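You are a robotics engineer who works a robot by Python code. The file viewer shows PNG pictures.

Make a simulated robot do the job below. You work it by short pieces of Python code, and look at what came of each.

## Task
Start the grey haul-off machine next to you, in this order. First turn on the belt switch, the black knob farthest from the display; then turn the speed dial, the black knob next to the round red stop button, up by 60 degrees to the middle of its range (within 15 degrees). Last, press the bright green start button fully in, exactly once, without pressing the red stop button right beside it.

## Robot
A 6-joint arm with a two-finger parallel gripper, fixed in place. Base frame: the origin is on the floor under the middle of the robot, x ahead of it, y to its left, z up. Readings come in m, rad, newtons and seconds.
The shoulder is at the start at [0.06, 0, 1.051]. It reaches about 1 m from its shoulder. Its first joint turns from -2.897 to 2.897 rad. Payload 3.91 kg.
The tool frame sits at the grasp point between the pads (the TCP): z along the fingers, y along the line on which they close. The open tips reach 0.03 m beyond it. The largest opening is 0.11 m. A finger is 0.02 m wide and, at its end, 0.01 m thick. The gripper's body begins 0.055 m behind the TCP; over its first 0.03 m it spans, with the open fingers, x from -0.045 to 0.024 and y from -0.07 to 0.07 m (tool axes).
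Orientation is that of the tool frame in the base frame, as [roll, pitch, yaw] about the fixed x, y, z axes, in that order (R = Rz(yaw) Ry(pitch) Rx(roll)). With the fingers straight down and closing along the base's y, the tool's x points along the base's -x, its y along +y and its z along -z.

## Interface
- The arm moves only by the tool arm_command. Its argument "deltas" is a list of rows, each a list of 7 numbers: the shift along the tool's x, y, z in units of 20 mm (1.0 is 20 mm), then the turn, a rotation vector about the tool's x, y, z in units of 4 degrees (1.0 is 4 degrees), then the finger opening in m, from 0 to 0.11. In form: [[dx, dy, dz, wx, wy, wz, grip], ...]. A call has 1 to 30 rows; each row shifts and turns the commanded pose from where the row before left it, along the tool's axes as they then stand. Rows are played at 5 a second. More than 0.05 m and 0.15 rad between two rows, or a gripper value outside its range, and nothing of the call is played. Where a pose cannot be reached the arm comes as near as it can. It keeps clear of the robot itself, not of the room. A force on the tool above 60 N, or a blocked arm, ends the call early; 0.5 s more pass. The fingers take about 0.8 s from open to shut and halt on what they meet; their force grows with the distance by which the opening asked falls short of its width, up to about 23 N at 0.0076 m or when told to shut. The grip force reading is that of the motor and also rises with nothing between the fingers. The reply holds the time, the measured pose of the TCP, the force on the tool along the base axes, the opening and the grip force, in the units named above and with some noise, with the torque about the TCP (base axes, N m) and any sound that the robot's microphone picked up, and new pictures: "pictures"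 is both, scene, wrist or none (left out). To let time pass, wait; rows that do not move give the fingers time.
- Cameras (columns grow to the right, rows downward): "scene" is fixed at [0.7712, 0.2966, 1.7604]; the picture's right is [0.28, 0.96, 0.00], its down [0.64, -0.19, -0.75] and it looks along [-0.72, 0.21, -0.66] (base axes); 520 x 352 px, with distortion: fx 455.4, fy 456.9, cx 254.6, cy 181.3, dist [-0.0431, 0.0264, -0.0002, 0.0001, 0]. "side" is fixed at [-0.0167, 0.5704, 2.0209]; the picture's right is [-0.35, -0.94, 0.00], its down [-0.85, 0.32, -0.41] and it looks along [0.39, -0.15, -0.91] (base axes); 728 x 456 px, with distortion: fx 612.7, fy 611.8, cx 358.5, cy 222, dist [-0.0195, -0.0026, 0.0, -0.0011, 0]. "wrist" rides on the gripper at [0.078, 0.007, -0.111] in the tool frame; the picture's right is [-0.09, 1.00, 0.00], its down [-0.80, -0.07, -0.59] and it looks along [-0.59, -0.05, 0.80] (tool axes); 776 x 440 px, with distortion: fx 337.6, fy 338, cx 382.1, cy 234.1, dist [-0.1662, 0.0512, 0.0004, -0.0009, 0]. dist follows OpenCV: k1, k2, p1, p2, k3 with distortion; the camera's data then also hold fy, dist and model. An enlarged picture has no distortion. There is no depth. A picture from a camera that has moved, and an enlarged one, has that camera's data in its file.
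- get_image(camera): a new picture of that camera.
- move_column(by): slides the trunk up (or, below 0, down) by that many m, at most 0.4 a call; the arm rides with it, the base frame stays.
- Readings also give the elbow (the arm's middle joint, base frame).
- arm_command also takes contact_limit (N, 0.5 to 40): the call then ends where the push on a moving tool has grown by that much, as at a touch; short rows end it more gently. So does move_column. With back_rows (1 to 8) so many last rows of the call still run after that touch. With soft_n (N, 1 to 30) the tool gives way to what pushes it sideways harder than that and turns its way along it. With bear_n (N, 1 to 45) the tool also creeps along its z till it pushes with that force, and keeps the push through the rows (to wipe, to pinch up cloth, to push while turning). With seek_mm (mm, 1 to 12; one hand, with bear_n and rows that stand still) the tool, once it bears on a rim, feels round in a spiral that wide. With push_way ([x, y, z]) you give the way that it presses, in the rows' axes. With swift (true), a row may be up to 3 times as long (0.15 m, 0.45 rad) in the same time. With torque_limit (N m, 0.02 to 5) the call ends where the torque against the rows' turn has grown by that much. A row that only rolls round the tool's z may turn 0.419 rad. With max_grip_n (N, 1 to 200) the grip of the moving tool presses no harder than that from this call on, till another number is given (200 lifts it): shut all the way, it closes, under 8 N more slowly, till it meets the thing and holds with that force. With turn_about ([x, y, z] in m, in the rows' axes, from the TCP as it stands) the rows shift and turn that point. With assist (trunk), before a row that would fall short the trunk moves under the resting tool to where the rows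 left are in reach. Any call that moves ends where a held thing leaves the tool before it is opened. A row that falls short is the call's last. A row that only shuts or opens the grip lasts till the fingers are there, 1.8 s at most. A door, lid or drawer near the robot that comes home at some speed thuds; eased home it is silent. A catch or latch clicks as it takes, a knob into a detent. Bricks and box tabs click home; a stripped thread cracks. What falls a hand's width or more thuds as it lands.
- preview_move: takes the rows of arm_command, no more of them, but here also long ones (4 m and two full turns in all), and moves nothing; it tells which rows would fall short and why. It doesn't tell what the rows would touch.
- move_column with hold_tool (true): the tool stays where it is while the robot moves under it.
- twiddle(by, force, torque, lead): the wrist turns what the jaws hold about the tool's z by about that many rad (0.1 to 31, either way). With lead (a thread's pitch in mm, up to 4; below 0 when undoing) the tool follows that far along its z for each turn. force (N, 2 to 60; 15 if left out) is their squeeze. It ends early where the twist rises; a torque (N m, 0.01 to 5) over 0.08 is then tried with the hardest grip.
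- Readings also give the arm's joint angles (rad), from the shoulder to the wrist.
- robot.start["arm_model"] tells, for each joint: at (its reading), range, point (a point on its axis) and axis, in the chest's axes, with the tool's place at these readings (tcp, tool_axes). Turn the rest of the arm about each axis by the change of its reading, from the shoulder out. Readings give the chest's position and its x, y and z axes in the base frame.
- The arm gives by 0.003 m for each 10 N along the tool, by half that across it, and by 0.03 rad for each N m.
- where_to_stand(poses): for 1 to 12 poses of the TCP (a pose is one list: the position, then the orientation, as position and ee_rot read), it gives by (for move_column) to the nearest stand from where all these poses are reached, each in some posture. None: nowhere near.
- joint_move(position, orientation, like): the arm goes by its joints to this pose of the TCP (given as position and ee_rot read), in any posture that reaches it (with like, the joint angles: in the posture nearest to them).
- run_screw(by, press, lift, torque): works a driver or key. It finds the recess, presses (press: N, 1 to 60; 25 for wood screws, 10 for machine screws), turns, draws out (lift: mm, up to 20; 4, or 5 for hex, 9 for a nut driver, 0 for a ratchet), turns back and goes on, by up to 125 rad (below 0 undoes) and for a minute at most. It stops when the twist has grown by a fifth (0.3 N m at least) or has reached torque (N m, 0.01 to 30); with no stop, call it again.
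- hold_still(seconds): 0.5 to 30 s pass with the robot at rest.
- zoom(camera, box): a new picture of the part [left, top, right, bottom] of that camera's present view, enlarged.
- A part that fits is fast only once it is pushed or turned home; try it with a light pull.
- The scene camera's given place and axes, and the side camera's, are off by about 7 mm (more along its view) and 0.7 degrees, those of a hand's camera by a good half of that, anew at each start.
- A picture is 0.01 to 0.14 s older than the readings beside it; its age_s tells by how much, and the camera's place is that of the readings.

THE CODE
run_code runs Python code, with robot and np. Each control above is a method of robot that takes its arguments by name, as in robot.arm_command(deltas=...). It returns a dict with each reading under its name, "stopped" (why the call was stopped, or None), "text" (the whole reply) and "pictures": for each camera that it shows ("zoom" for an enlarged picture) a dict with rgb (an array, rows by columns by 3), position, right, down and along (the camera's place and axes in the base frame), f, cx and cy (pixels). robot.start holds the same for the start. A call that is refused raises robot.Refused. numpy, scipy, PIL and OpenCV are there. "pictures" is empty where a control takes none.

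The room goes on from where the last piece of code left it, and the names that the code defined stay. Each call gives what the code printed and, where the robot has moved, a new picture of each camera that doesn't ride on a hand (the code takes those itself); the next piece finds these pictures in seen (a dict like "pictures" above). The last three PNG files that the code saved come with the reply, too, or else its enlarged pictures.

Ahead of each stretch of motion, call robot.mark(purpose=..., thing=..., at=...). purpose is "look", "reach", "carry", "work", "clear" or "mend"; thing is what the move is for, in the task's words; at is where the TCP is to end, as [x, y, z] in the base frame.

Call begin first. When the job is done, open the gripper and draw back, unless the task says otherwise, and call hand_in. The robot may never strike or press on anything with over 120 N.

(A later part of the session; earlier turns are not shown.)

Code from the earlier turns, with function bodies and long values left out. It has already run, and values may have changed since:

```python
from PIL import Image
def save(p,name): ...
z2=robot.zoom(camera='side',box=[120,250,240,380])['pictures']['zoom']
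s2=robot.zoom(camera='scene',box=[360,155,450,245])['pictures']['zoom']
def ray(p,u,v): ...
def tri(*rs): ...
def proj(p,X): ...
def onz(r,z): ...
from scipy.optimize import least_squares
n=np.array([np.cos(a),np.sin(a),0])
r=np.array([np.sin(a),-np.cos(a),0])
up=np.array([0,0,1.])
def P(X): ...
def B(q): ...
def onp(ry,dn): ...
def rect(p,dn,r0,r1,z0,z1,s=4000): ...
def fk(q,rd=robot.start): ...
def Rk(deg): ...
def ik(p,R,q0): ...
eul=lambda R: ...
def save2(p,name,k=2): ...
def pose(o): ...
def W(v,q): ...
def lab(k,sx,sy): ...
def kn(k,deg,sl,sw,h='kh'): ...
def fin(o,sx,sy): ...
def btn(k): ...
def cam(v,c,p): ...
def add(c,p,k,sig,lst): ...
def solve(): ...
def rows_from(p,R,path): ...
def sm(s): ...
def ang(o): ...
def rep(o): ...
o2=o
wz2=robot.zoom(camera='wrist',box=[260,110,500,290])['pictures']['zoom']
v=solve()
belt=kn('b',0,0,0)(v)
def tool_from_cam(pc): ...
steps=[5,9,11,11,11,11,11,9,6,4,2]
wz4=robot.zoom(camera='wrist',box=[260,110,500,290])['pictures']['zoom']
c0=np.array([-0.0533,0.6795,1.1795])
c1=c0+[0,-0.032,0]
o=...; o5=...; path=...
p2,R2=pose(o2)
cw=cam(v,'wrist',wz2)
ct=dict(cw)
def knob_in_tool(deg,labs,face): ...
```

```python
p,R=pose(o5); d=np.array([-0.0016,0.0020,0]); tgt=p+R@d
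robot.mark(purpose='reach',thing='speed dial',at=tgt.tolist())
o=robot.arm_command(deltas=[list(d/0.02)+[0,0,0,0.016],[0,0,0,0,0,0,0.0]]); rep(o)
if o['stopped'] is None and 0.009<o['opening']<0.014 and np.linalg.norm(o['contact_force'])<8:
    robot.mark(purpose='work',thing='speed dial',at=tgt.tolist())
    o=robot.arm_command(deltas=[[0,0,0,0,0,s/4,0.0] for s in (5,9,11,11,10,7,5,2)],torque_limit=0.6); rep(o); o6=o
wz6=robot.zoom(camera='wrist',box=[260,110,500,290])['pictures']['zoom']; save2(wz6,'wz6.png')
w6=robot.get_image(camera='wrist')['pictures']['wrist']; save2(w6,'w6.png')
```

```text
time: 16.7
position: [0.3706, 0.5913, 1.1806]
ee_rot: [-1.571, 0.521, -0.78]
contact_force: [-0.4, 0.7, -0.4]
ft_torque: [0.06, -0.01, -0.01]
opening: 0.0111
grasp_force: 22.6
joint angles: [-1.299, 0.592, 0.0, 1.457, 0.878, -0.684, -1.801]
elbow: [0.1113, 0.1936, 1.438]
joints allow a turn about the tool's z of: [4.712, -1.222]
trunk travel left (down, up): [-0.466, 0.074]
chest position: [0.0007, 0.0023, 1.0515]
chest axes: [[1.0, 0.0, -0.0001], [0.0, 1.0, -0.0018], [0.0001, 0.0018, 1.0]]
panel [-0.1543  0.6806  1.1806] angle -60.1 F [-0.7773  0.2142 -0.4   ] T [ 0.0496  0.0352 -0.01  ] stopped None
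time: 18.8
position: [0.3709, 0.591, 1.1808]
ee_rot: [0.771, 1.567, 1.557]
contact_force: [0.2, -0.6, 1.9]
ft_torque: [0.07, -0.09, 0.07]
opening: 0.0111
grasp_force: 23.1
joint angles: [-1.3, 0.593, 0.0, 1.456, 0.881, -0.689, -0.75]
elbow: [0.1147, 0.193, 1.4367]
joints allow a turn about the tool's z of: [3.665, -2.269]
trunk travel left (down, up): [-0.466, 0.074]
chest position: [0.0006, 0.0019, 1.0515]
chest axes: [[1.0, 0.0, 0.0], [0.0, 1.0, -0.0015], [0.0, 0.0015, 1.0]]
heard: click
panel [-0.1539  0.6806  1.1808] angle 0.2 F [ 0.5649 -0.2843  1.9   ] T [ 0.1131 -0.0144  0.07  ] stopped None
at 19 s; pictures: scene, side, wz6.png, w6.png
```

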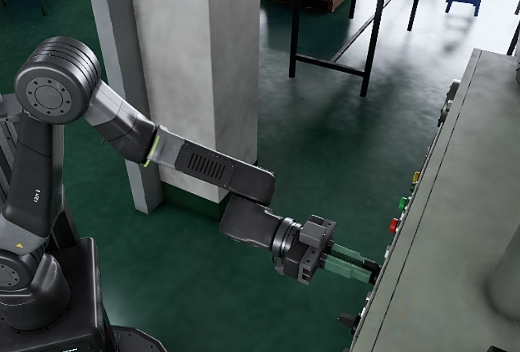

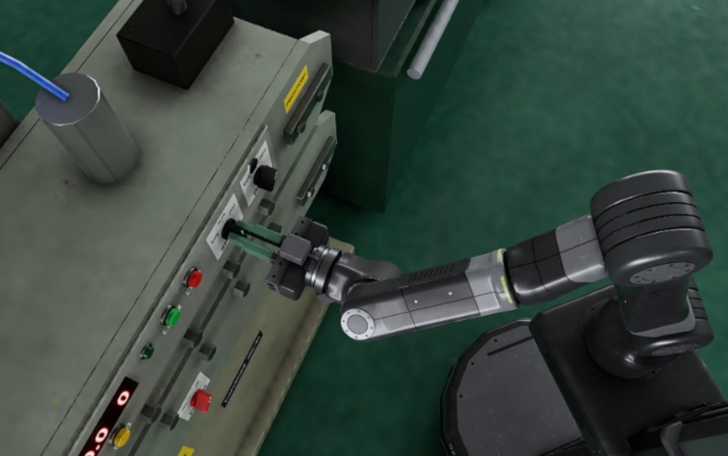

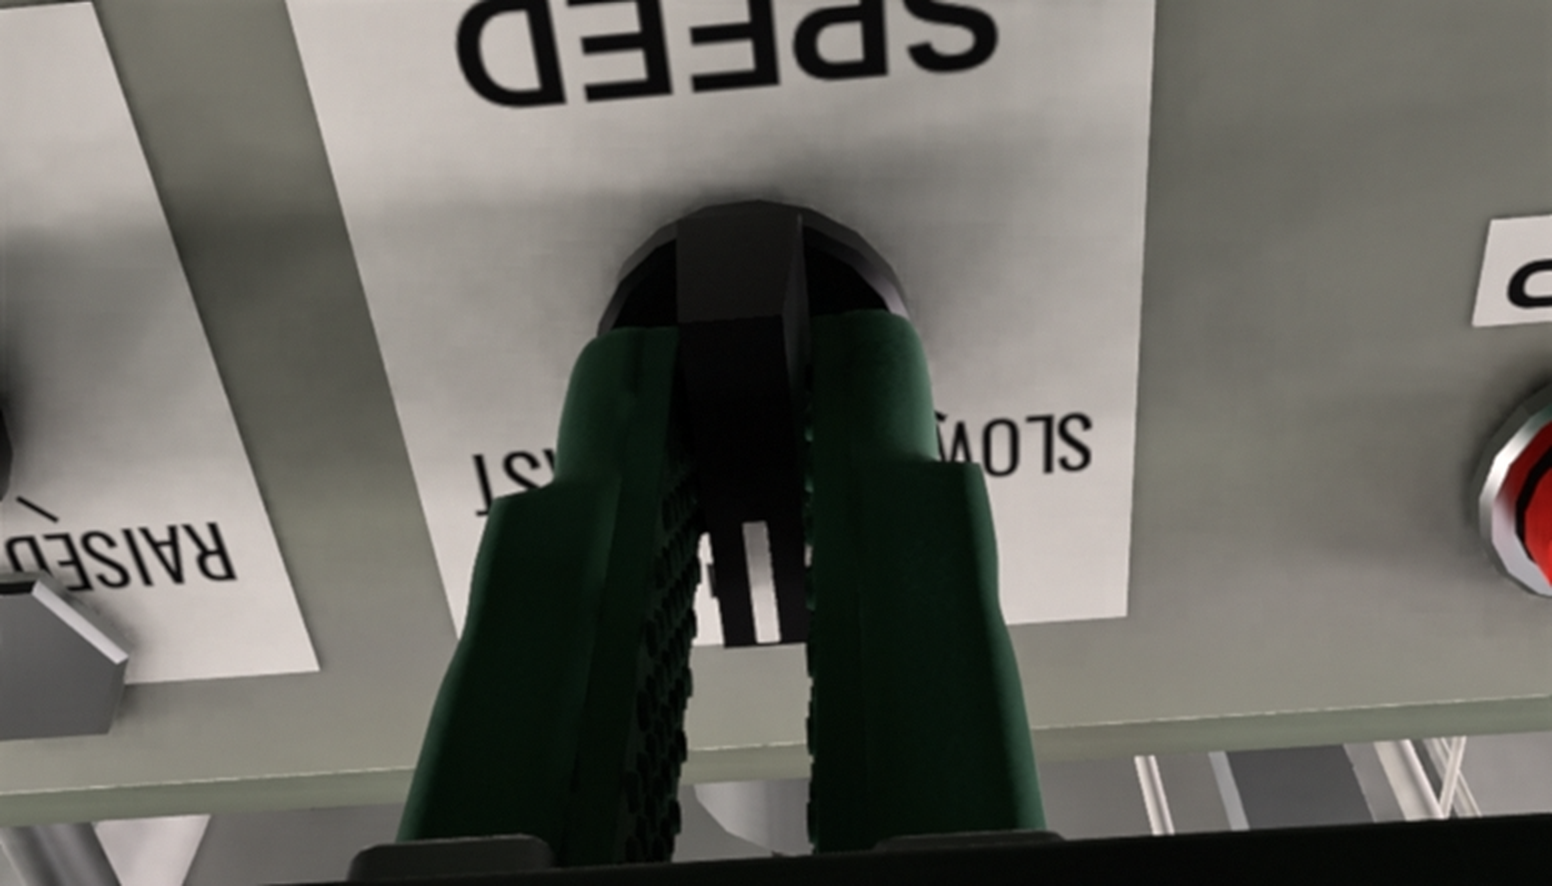

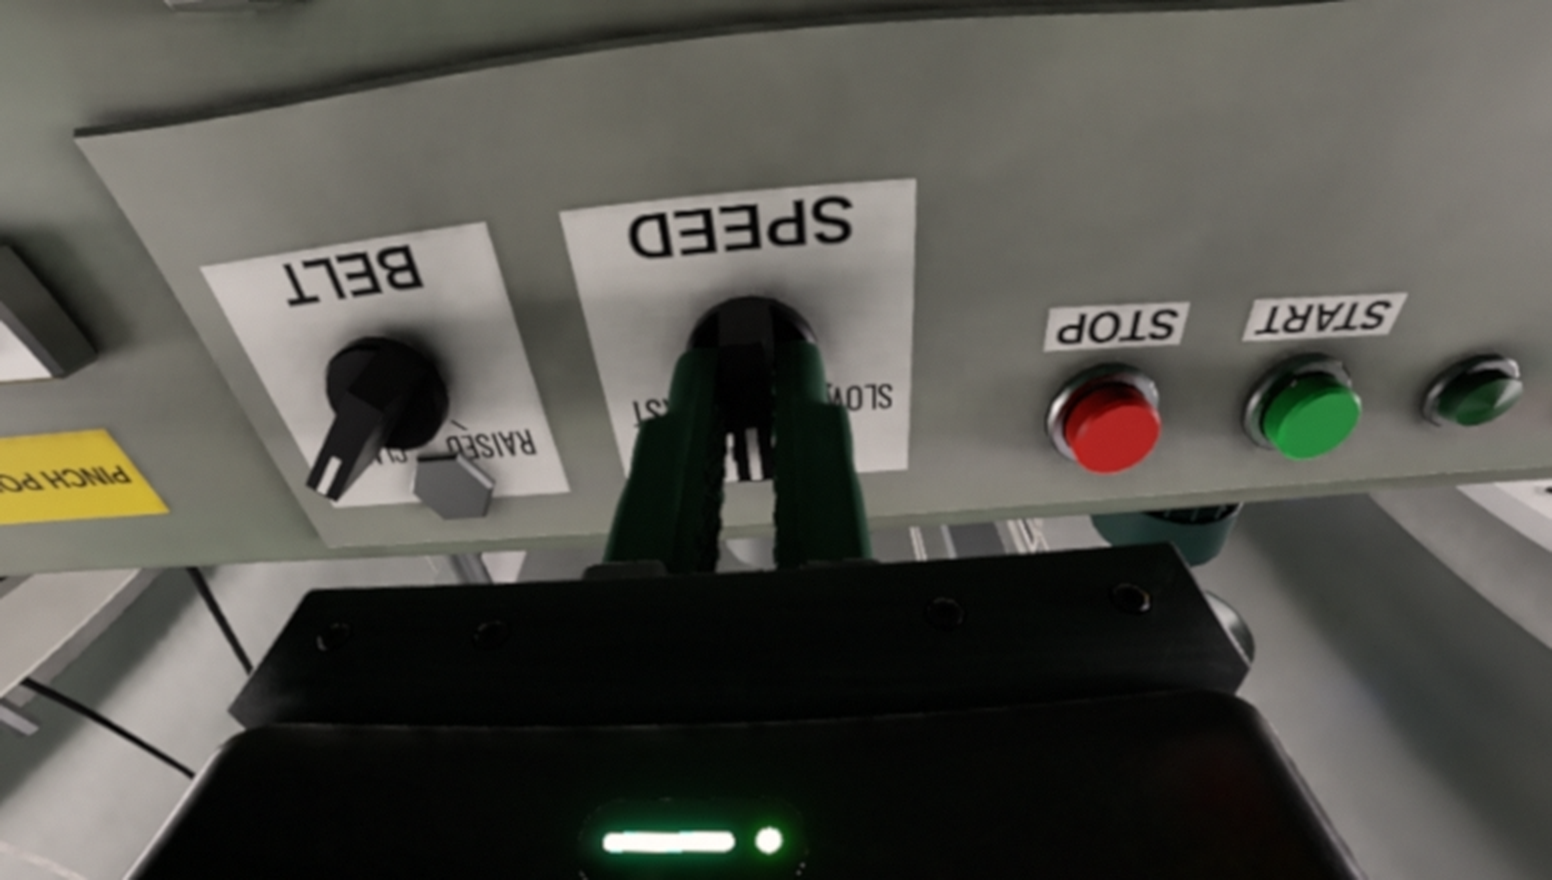

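```python
wz7=robot.zoom(camera='wrist',box=[510,140,720,260])['pictures']['zoom']; save2(wz7,'wz7.png')
c6=cam(v,'wrist',w6)
pt=P(tool_from_cam(w6)[0]); print('tool',pt)
for nm,uv,dn in (('green',(1316,425),0.7105),('red',(1113,436),0.7105),('lab',(916,179),0.7235),('lab',(559,212),0.7235),('lab',(907,468),0.7235),('labB',(201,267),0.7235),('labB',(486,222),0.7235),('labB',(569,490),0.7235)):
    print(nm,P(onp(ray(c6,(uv[0]+.5)/2-.5,(uv[1]+.5)/2-.5),dn)))
X,e=tri(ray(c6,657.75,212.25),ray(cam(v,'side',z2),346,235),ray(cam(v,'scene',s2),242,190));print(P(X),e)
s3=robot.zoom(camera='scene',box=[370,185,430,240])['pictures']['zoom']; save2(s3,'s3.png'); print(s3['f'])
```

```text
tool [-0.1527  0.6794  1.1782]
green [-0.3008  0.7105  1.2014]
red [-0.2428  0.7105  1.2012]
lab [-0.1918  0.7235  1.1381]
lab [-0.1114  0.7235  1.1381]
lab [-0.1915  0.7235  1.2175]
labB [-0.0117  0.7235  1.1382]
labB [-0.0934  0.7235  1.1382]
labB [-0.0928  0.7235  1.2181]
[-0.3027  0.7109  1.2032] [0.0014, 0.0003, 0.0016]
2913.2
at 19 s; pictures: wz7.png, s3.png
```

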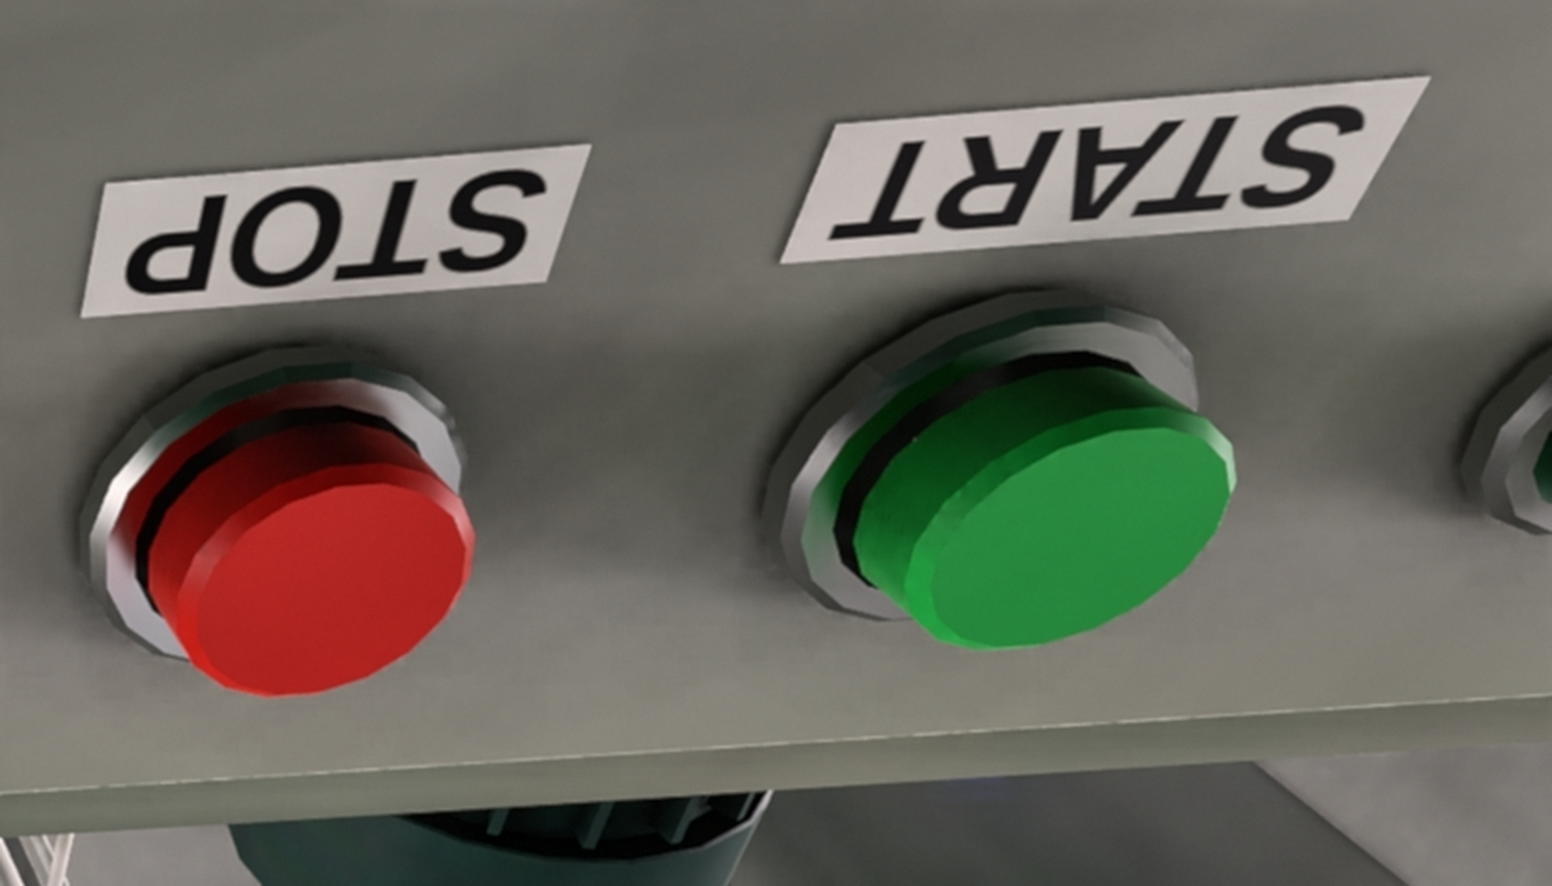

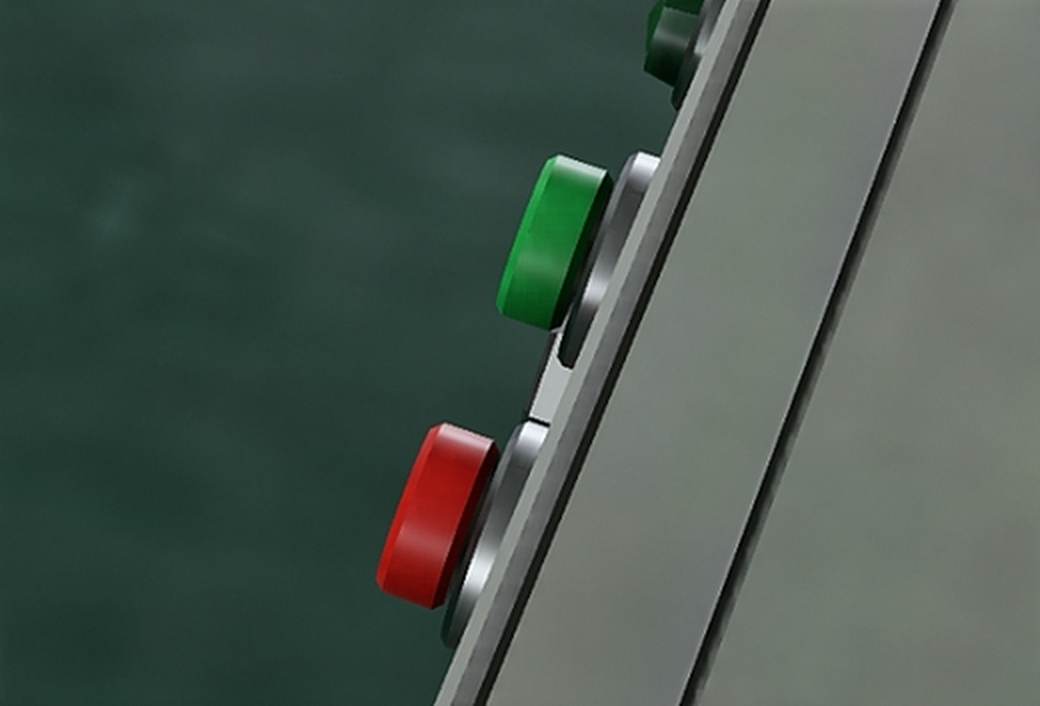

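```python
c0=np.array([-0.1535,0.6800,1.1800]); c1=c0+[0,-0.032,0]
robot.mark(purpose='clear',thing='speed dial',at=B(c1).tolist())
path=[(B(c0),Rk(0),0.03)]+[(B(c0+(c1-c0)*s),Rk(0),0.03) for s in (0.25,0.65,1)]
o=robot.arm_command(deltas=rows_from(B(c0),Rk(0),path)); rep(o)
if o['stopped'] is None:
    c2=c0+[-0.1497,-0.012,0.0245]
    robot.mark(purpose='reach',thing='green start button',at=B(c2).tolist())
    path=[];N=8
    for i in range(1,N+1):
        s=i/N; path.append((B(c1+(c2-c1)*np.array([sm(s*8/7),sm((s-0.55)/0.45),sm(s*8/7)])),Rk(0),max(0,0.03*(1-i/4))))
    o=robot.arm_command(deltas=rows_from(B(c1),Rk(0),path)); rep(o); o8=o
    wz8=robot.zoom(camera='wrist',box=[260,110,500,290])['pictures']['zoom']; save2(wz8,'wz8.png')
    s4=robot.zoom(camera='scene',box=[370,180,430,235])['pictures']['zoom']; save2(s4,'s4.png')
    z8=robot.zoom(camera='side',box=[120,150,320,370])['pictures']['zoom']; save2(z8,'z8.png')
```

```text
time: 20.5
position: [0.3498, 0.5677, 1.1804]
ee_rot: [0.76, 1.567, 1.544]
contact_force: [0.2, 0.3, -0.4]
ft_torque: [0.03, 0.03, 0.01]
opening: 0.0304
grasp_force: 0.1
joint angles: [-1.332, 0.545, 0.0, 1.541, 0.885, -0.735, -0.735]
elbow: [0.1036, 0.1727, 1.4445]
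joints allow a turn about the tool's z of: [3.665, -2.269]
trunk travel left (down, up): [-0.466, 0.074]
chest position: [0.0006, 0.0021, 1.0515]
chest axes: [[1.0, 0.0, 0.0], [0.0, 1.0, -0.0016], [0.0, 0.0016, 1.0]]
panel [-0.1524  0.6492  1.1804] angle 0.1 F [-0.0698  0.3537 -0.4   ] T [0.0001 0.0424 0.01  ] stopped None
time: 22.3
position: [0.256, 0.6866, 1.2048]
ee_rot: [2.231, 1.57, 3.017]
contact_force: [0.3, -0.8, -0.4]
ft_torque: [0.0, -0.02, 0.0]
opening: 0.0001
grasp_force: 16.2
joint angles: [-1.513, 0.674, 0.0, 1.192, 1.255, -0.777, -1.138]
elbow: [0.0706, 0.2286, 1.416]
joints allow a turn about the tool's z of: [4.014, -1.745]
trunk travel left (down, up): [-0.466, 0.074]
chest position: [0.0004, 0.0025, 1.0515]
chest axes: [[1.0, 0.0, 0.0002], [0.0, 1.0, -0.002], [-0.0002, 0.002, 1.0]]
panel [-0.3027  0.6673  1.2048] angle 0.0 F [ 0.7769 -0.3556 -0.4   ] T [ 0.0141 -0.0142  0.    ] stopped None
at 22 s; pictures: scene, side, wz8.png, s4.png, z8.png
```

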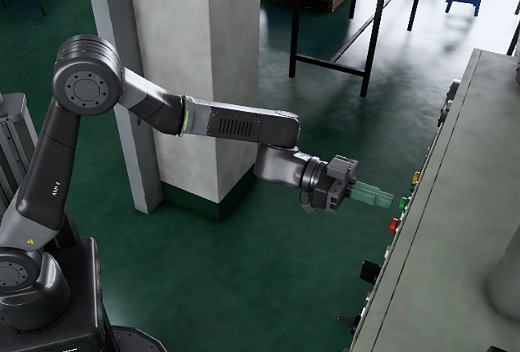

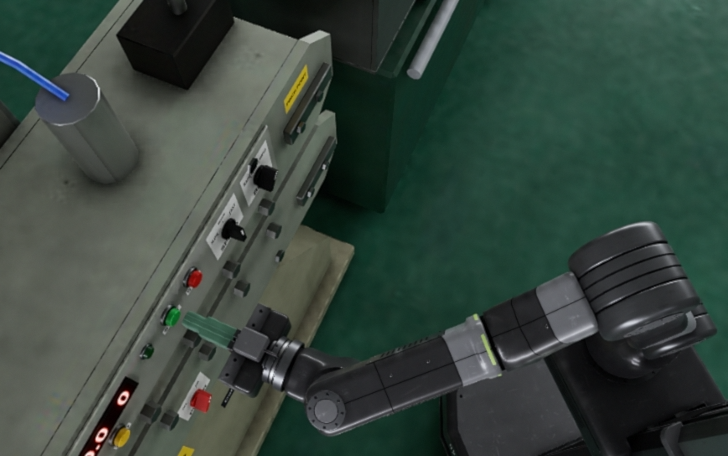

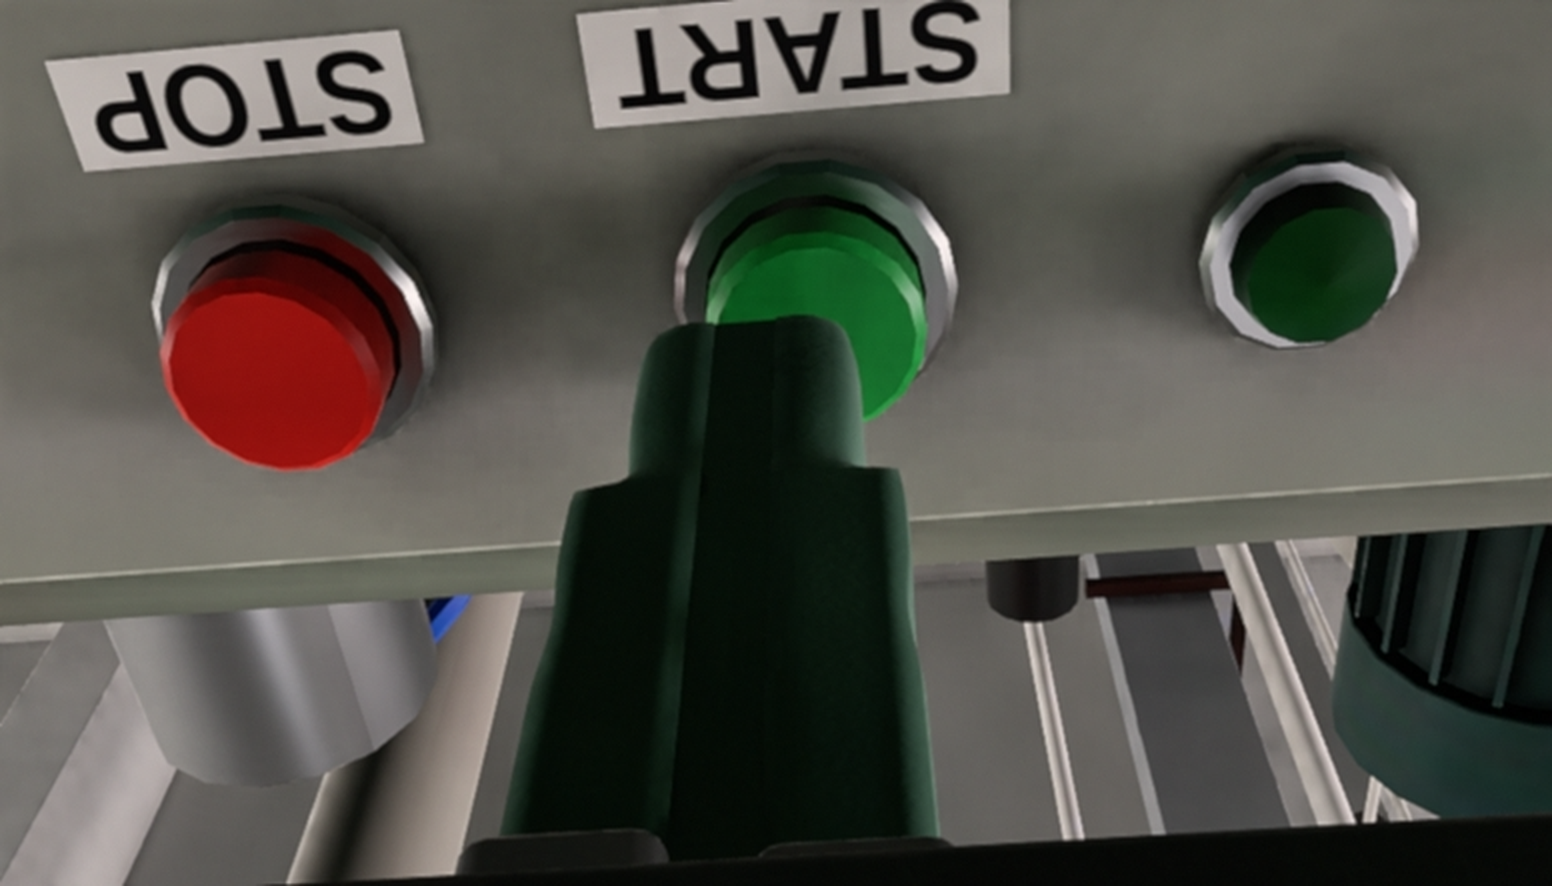

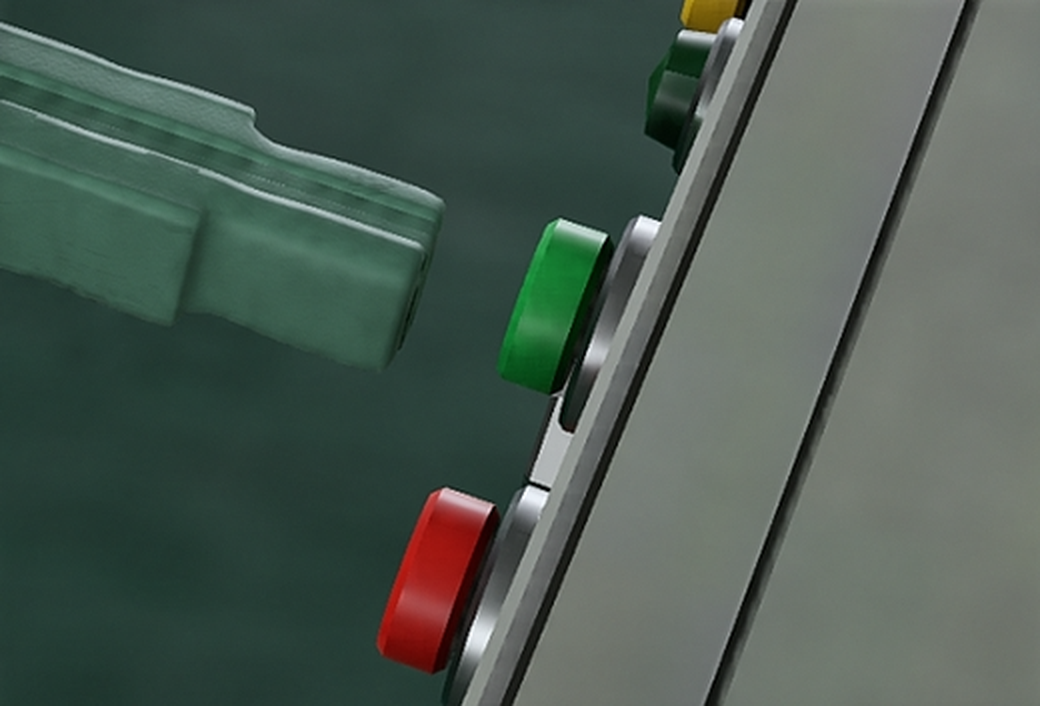

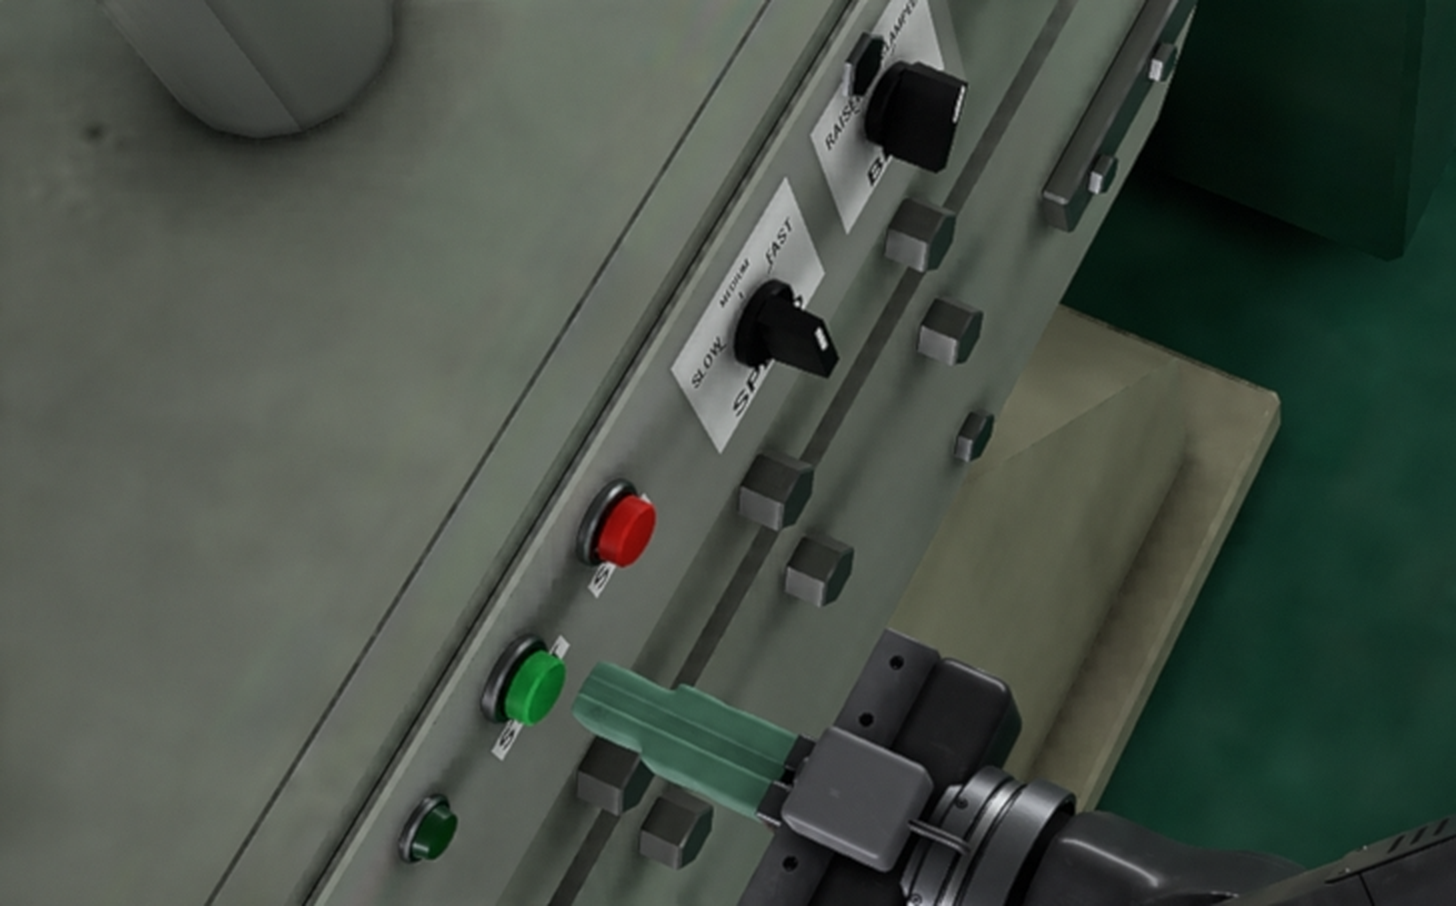

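```python
cs=cam(v,'scene',s4)
g_=P(onz(ray(cs,520/2,298/2),1.2045)); f_=P(onz(ray(cs,420/2,280/2),1.2045)); print(g_,f_,g_-f_)
gap=(g_-f_)[1]
oo,dd=ray(ct,816/2,340/2); X=oo+dd*(0.03+gap-oo[2])/dd[2]; print(X)
oo,dd=ray(ct,745/2,321/2); print(oo+dd*(0.03-oo[2])/dd[2])
```

```text
[-0.3026  0.7085  1.2045] [-0.2994  0.6954  1.2045] [-0.0032  0.0131  0.    ]
[0.     0.0053 0.0431]
[ 0.0092 -0.0007  0.03  ]
at 22 s; pictures: none, as the robot has not moved
```

```python
p,R=pose(o8)
robot.mark(purpose='work',thing='green start button',at=(p+R@np.array([0,0.0055,0.019])).tolist())
rows=[[0,y/20,z/20,0,0,0,0.0] for y,z in ((3.5,4),(2,5),(0,4),(0,3),(0,2),(0,2),(0,2))]
o=robot.arm_command(deltas=rows,contact_limit=25); rep(o); o9=o
wz9=robot.zoom(camera='wrist',box=[260,110,500,290])['pictures']['zoom']; save(wz9,'wz9.png')
s5=robot.zoom(camera='scene',box=[370,180,430,235])['pictures']['zoom']; save2(s5,'s5.png')
```

```text
time: 24.0
position: [0.264, 0.7038, 1.205]
ee_rot: [1.004, 1.568, 1.786]
contact_force: [-7.9, -10.2, 0.3]
ft_torque: [0.04, 0.01, -0.04]
opening: 0.0001
grasp_force: 16.7
joint angles: [-1.497, 0.716, 0.0, 1.126, 1.272, -0.754, -1.169]
elbow: [0.0788, 0.2405, 1.4098]
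joints allow a turn about the tool's z of: [4.189, -1.745]
trunk travel left (down, up): [-0.466, 0.074]
chest position: [-0.0011, 0.0003, 1.0512]
chest axes: [[1.0, 0.0003, 0.0014], [-0.0003, 1.0, -0.0005], [-0.0014, 0.0005, 1.0]]
heard: click
panel [-0.3092  0.6851  1.205 ] angle 0.1 F [  1.5928 -12.8028   0.3   ] T [ 0.0213  0.0353 -0.04  ] stopped None
at 25 s; pictures: scene, side, wz9.png, s5.png
```

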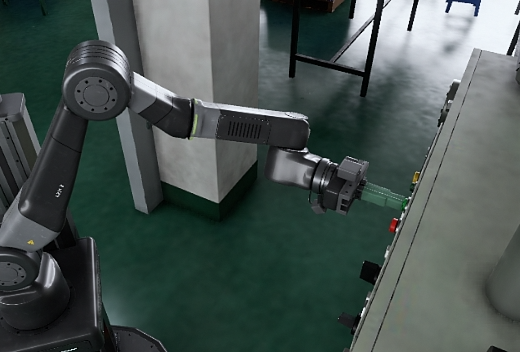

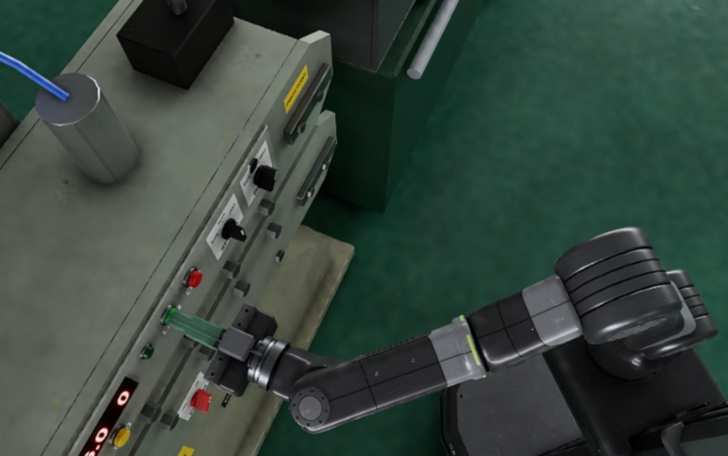

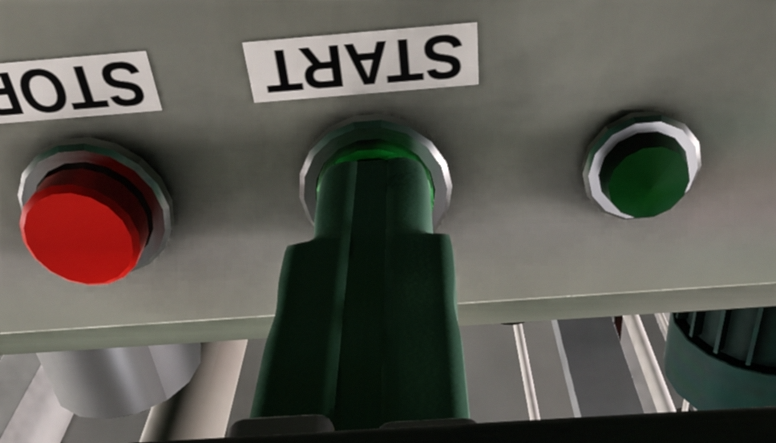

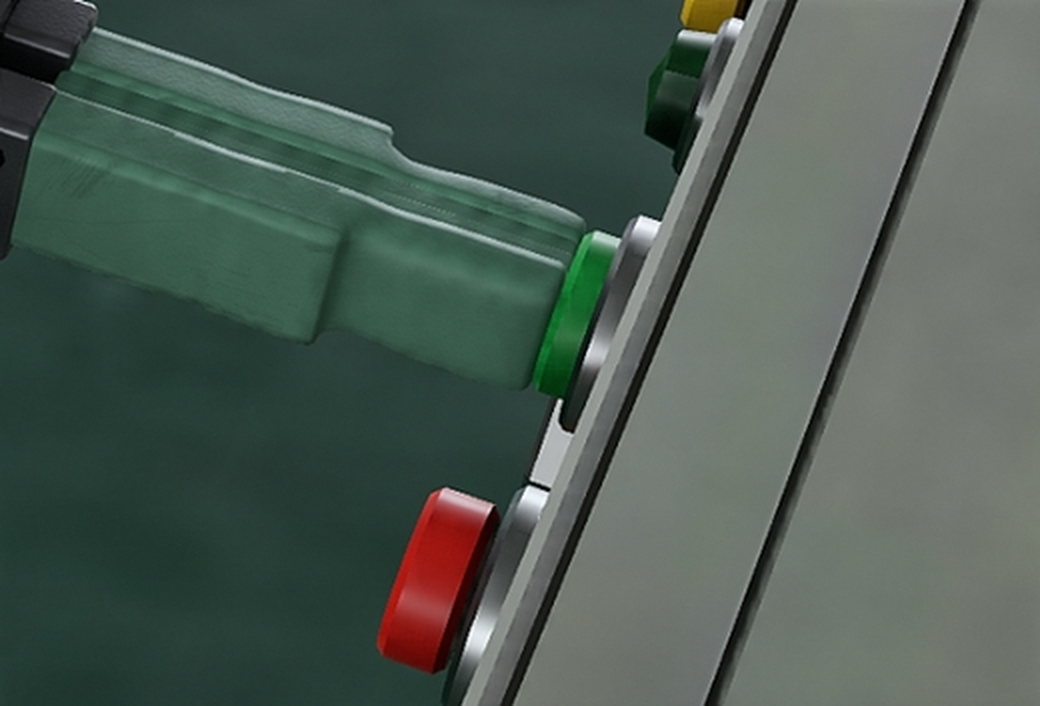

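```python
zd=robot.zoom(camera='side',box=[60,330,200,456])['pictures']['zoom']; save(zd,'zd.png')
w9=robot.get_image(camera='wrist')['pictures']['wrist']; save(w9,'w9.png')
def green_front(p):
    im=p['rgb'].astype(float); m=(im[...,1]>60)&(im[...,0]<0.3*im[...,1])&(im[...,2]<0.5*im[...,1]); m[:100]=False
    ys,xs=np.nonzero(m); ns=np.array([P(onz(ray(cs,x,y),1.2045))[1] for x,y in zip(xs,ys)]); return np.percentile(ns,2)
print(green_front(s4),green_front(s5),green_front(s5)-green_front(s4))
```

```text
0.7085173912196436 0.7131790842905247 0.0046616930708810456
at 28 s; pictures: zd.png, w9.png
```

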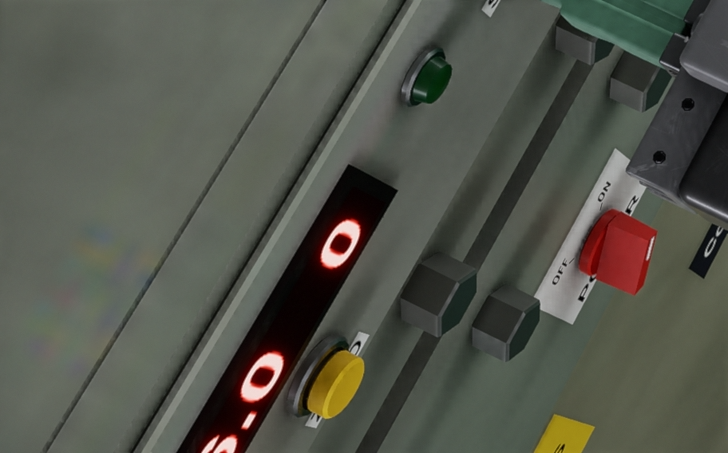

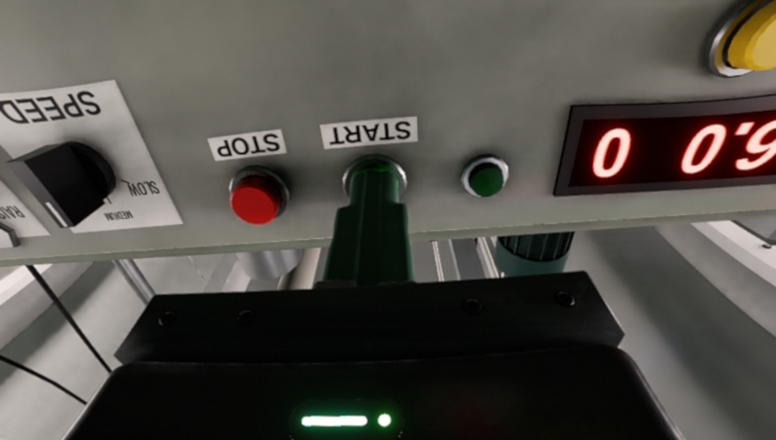

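```python
o=robot.arm_command(deltas=[[0,0,0.1,0,0,0,0.0]]); rep(o); o10=o
s6=robot.zoom(camera='scene',box=[370,180,430,235])['pictures']['zoom']; save2(s6,'s6.png')
print(green_front(s6)-green_front(s4))
```

```text
time: 30.1
position: [0.2641, 0.7039, 1.2049]
ee_rot: [0.392, 1.568, 1.176]
contact_force: [-10.8, -12.5, 3.0]
ft_torque: [0.02, -0.07, 0.02]
opening: 0.0001
grasp_force: 16.1
joint angles: [-1.496, 0.716, 0.0, 1.126, 1.269, -0.752, -1.166]
elbow: [0.0749, 0.2434, 1.4091]
joints allow a turn about the tool's z of: [4.189, -1.745]
trunk travel left (down, up): [-0.466, 0.074]
chest position: [-0.0014, 0.0, 1.0512]
chest axes: [[1.0, 0.0002, 0.0018], [-0.0002, 1.0, -0.0001], [-0.0018, 0.0001, 1.0]]
panel [-0.3092  0.6853  1.2049] angle 0.1 F [  1.1589 -16.4787   3.    ] T [ 0.0635 -0.0355  0.02  ] stopped None
0.0046103544740693225
at 31 s; pictures: scene, side, s6.png
```

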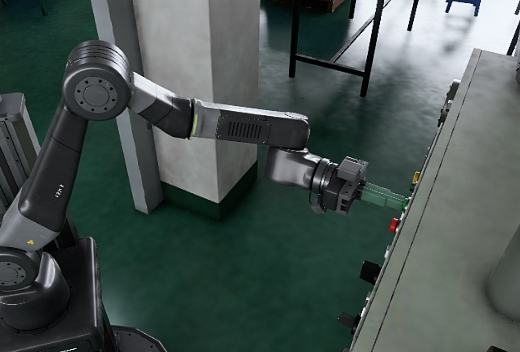

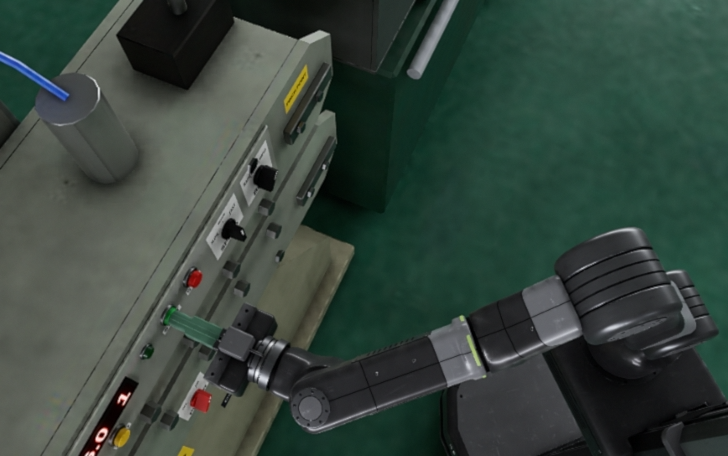

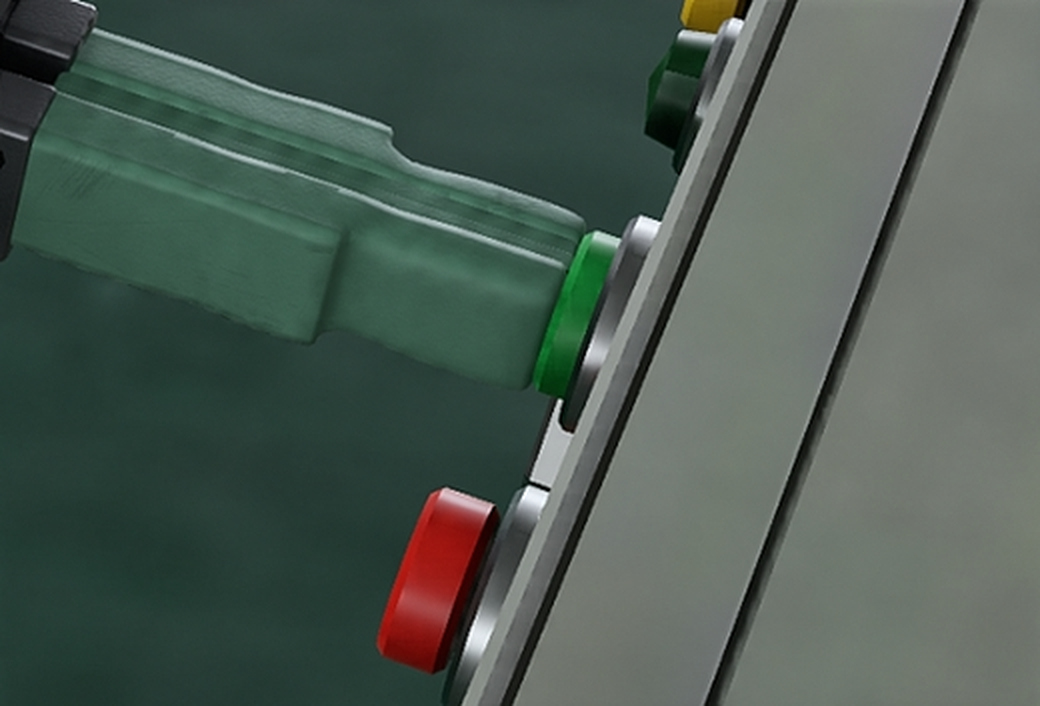

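```python
p,R=pose(o10)
robot.mark(purpose='clear',thing='green start button',at=(p-0.134*n).tolist())
rows=[[0,0,-z/20,0,0,0,g] for z,g in ((10,0),(20,0),(28,0.03),(30,0.06),(26,0.09),(18,0.11),(8,0.11))]
o=robot.arm_command(deltas=rows); rep(o)
wf=robot.get_image(camera='wrist')['pictures']['wrist']; Image.fromarray(wf['rgb']).rotate(180).resize((1552,880),Image.LANCZOS).save('wf.png')
zf=robot.zoom(camera='side',box=[190,120,310,270])['pictures']['zoom']
Image.fromarray(rect(cam(v,'side',zf),0.6926,-0.21,0.01,1.13,1.27)).save('rf.png')
zg=robot.zoom(camera='side',box=[60,250,230,456])['pictures']['zoom']; save(zg,'zg.png')
```

```text
time: 33.3
position: [0.1719, 0.6087, 1.2042]
ee_rot: [-1.153, 1.566, -0.363]
contact_force: [0.2, 0.2, -0.6]
ft_torque: [0.02, 0.01, 0.0]
opening: 0.1096
grasp_force: 0.1
joint angles: [-1.681, 0.531, 0.0, 1.443, 1.262, -0.955, -1.07]
elbow: [0.0411, 0.1708, 1.4476]
joints allow a turn about the tool's z of: [4.014, -1.92]
trunk travel left (down, up): [-0.466, 0.074]
chest position: [-0.0002, 0.0024, 1.0515]
chest axes: [[1.0, 0.0, 0.0006], [0.0, 1.0, -0.0016], [-0.0006, 0.0016, 1.0]]
panel [-0.3074  0.5528  1.2042] angle -0.3 F [ 0.0007  0.2828 -0.6   ] T [0.0071 0.0212 0.    ] stopped None
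at 36 s; pictures: scene, side, wf.png, rf.png, zg.png
```

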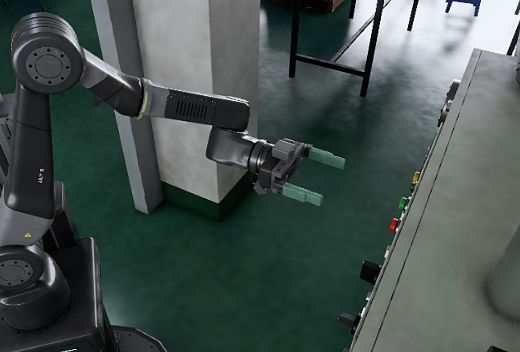

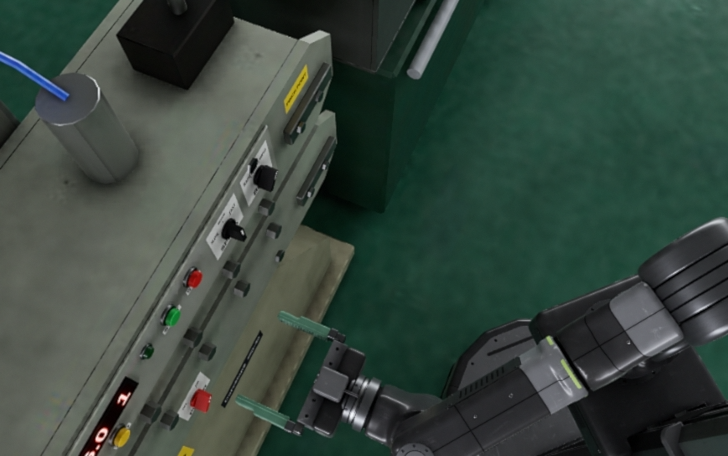

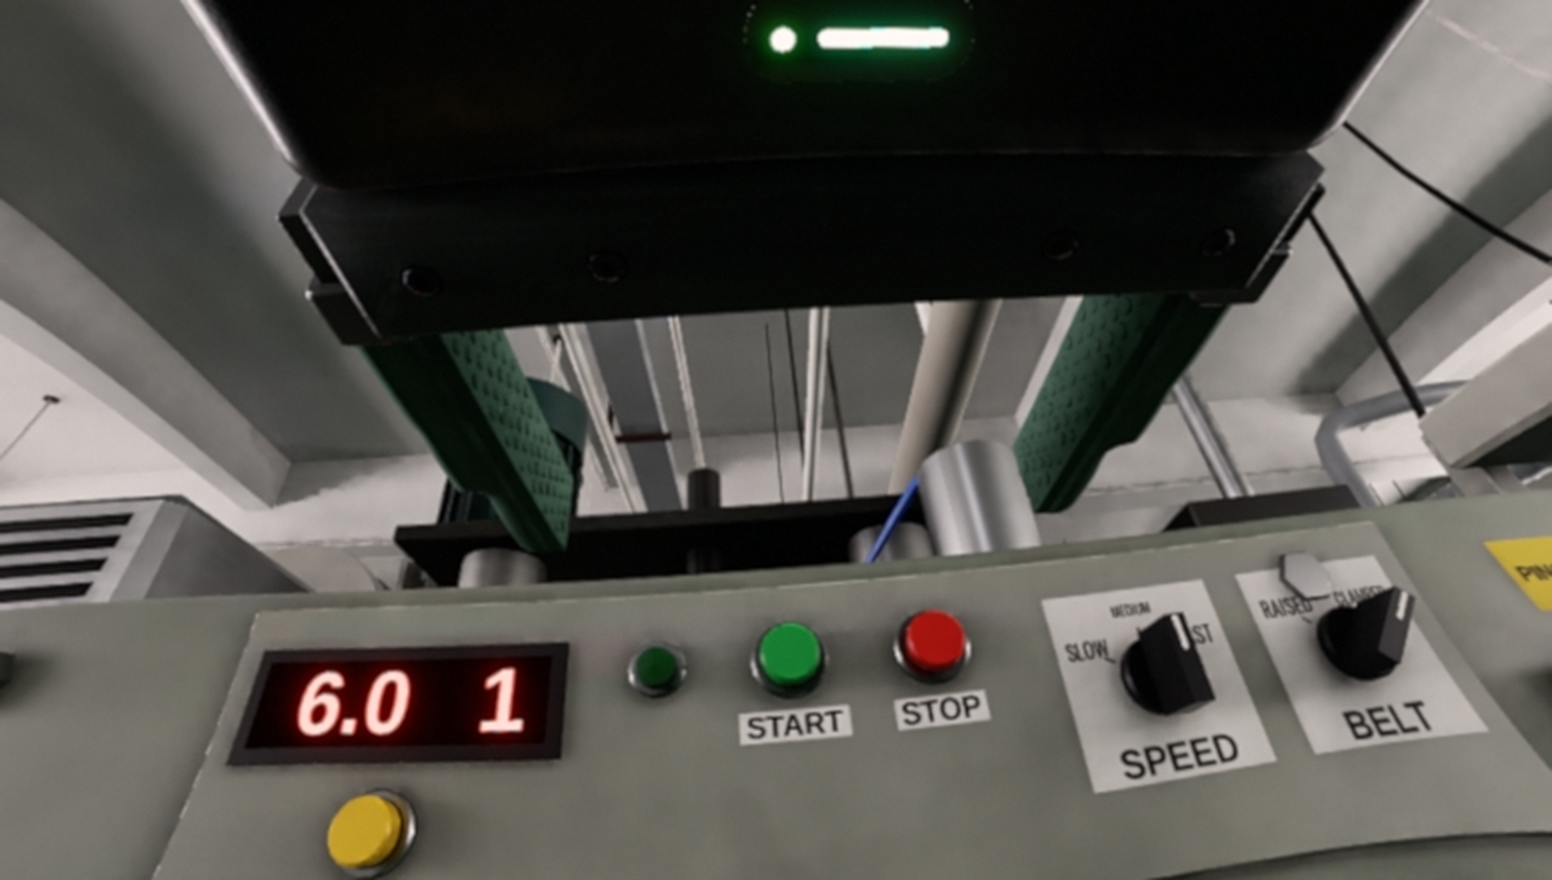

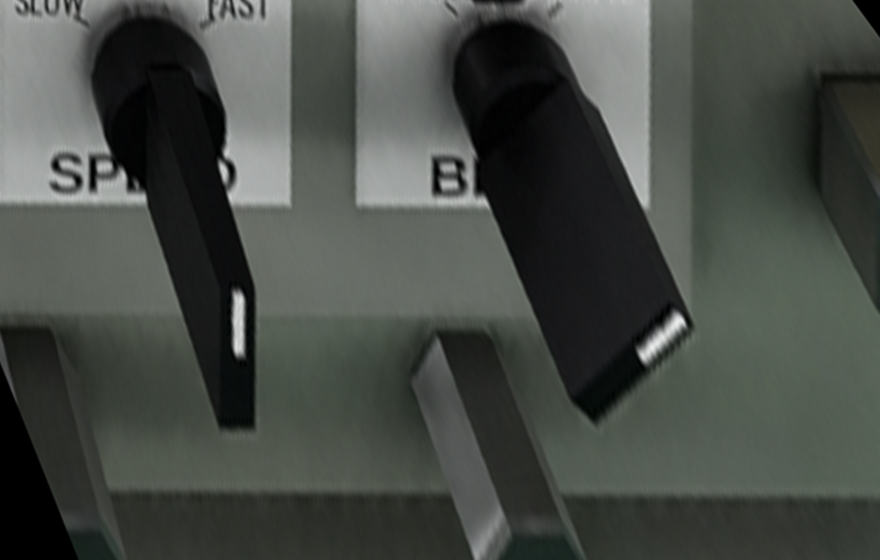

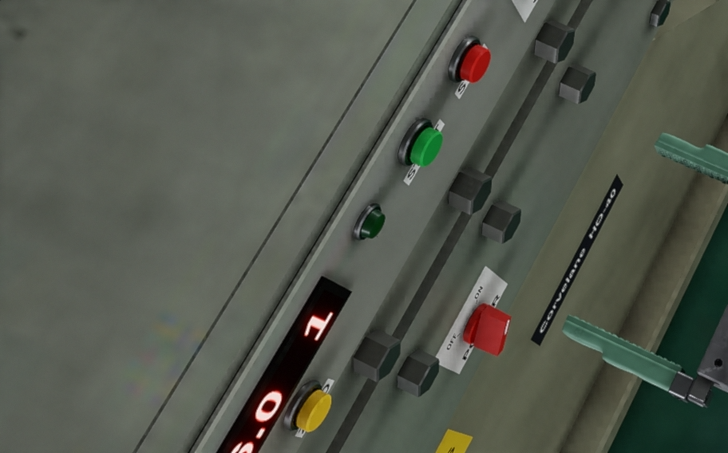

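Request:
hand_in()

```text
Handed in.
```

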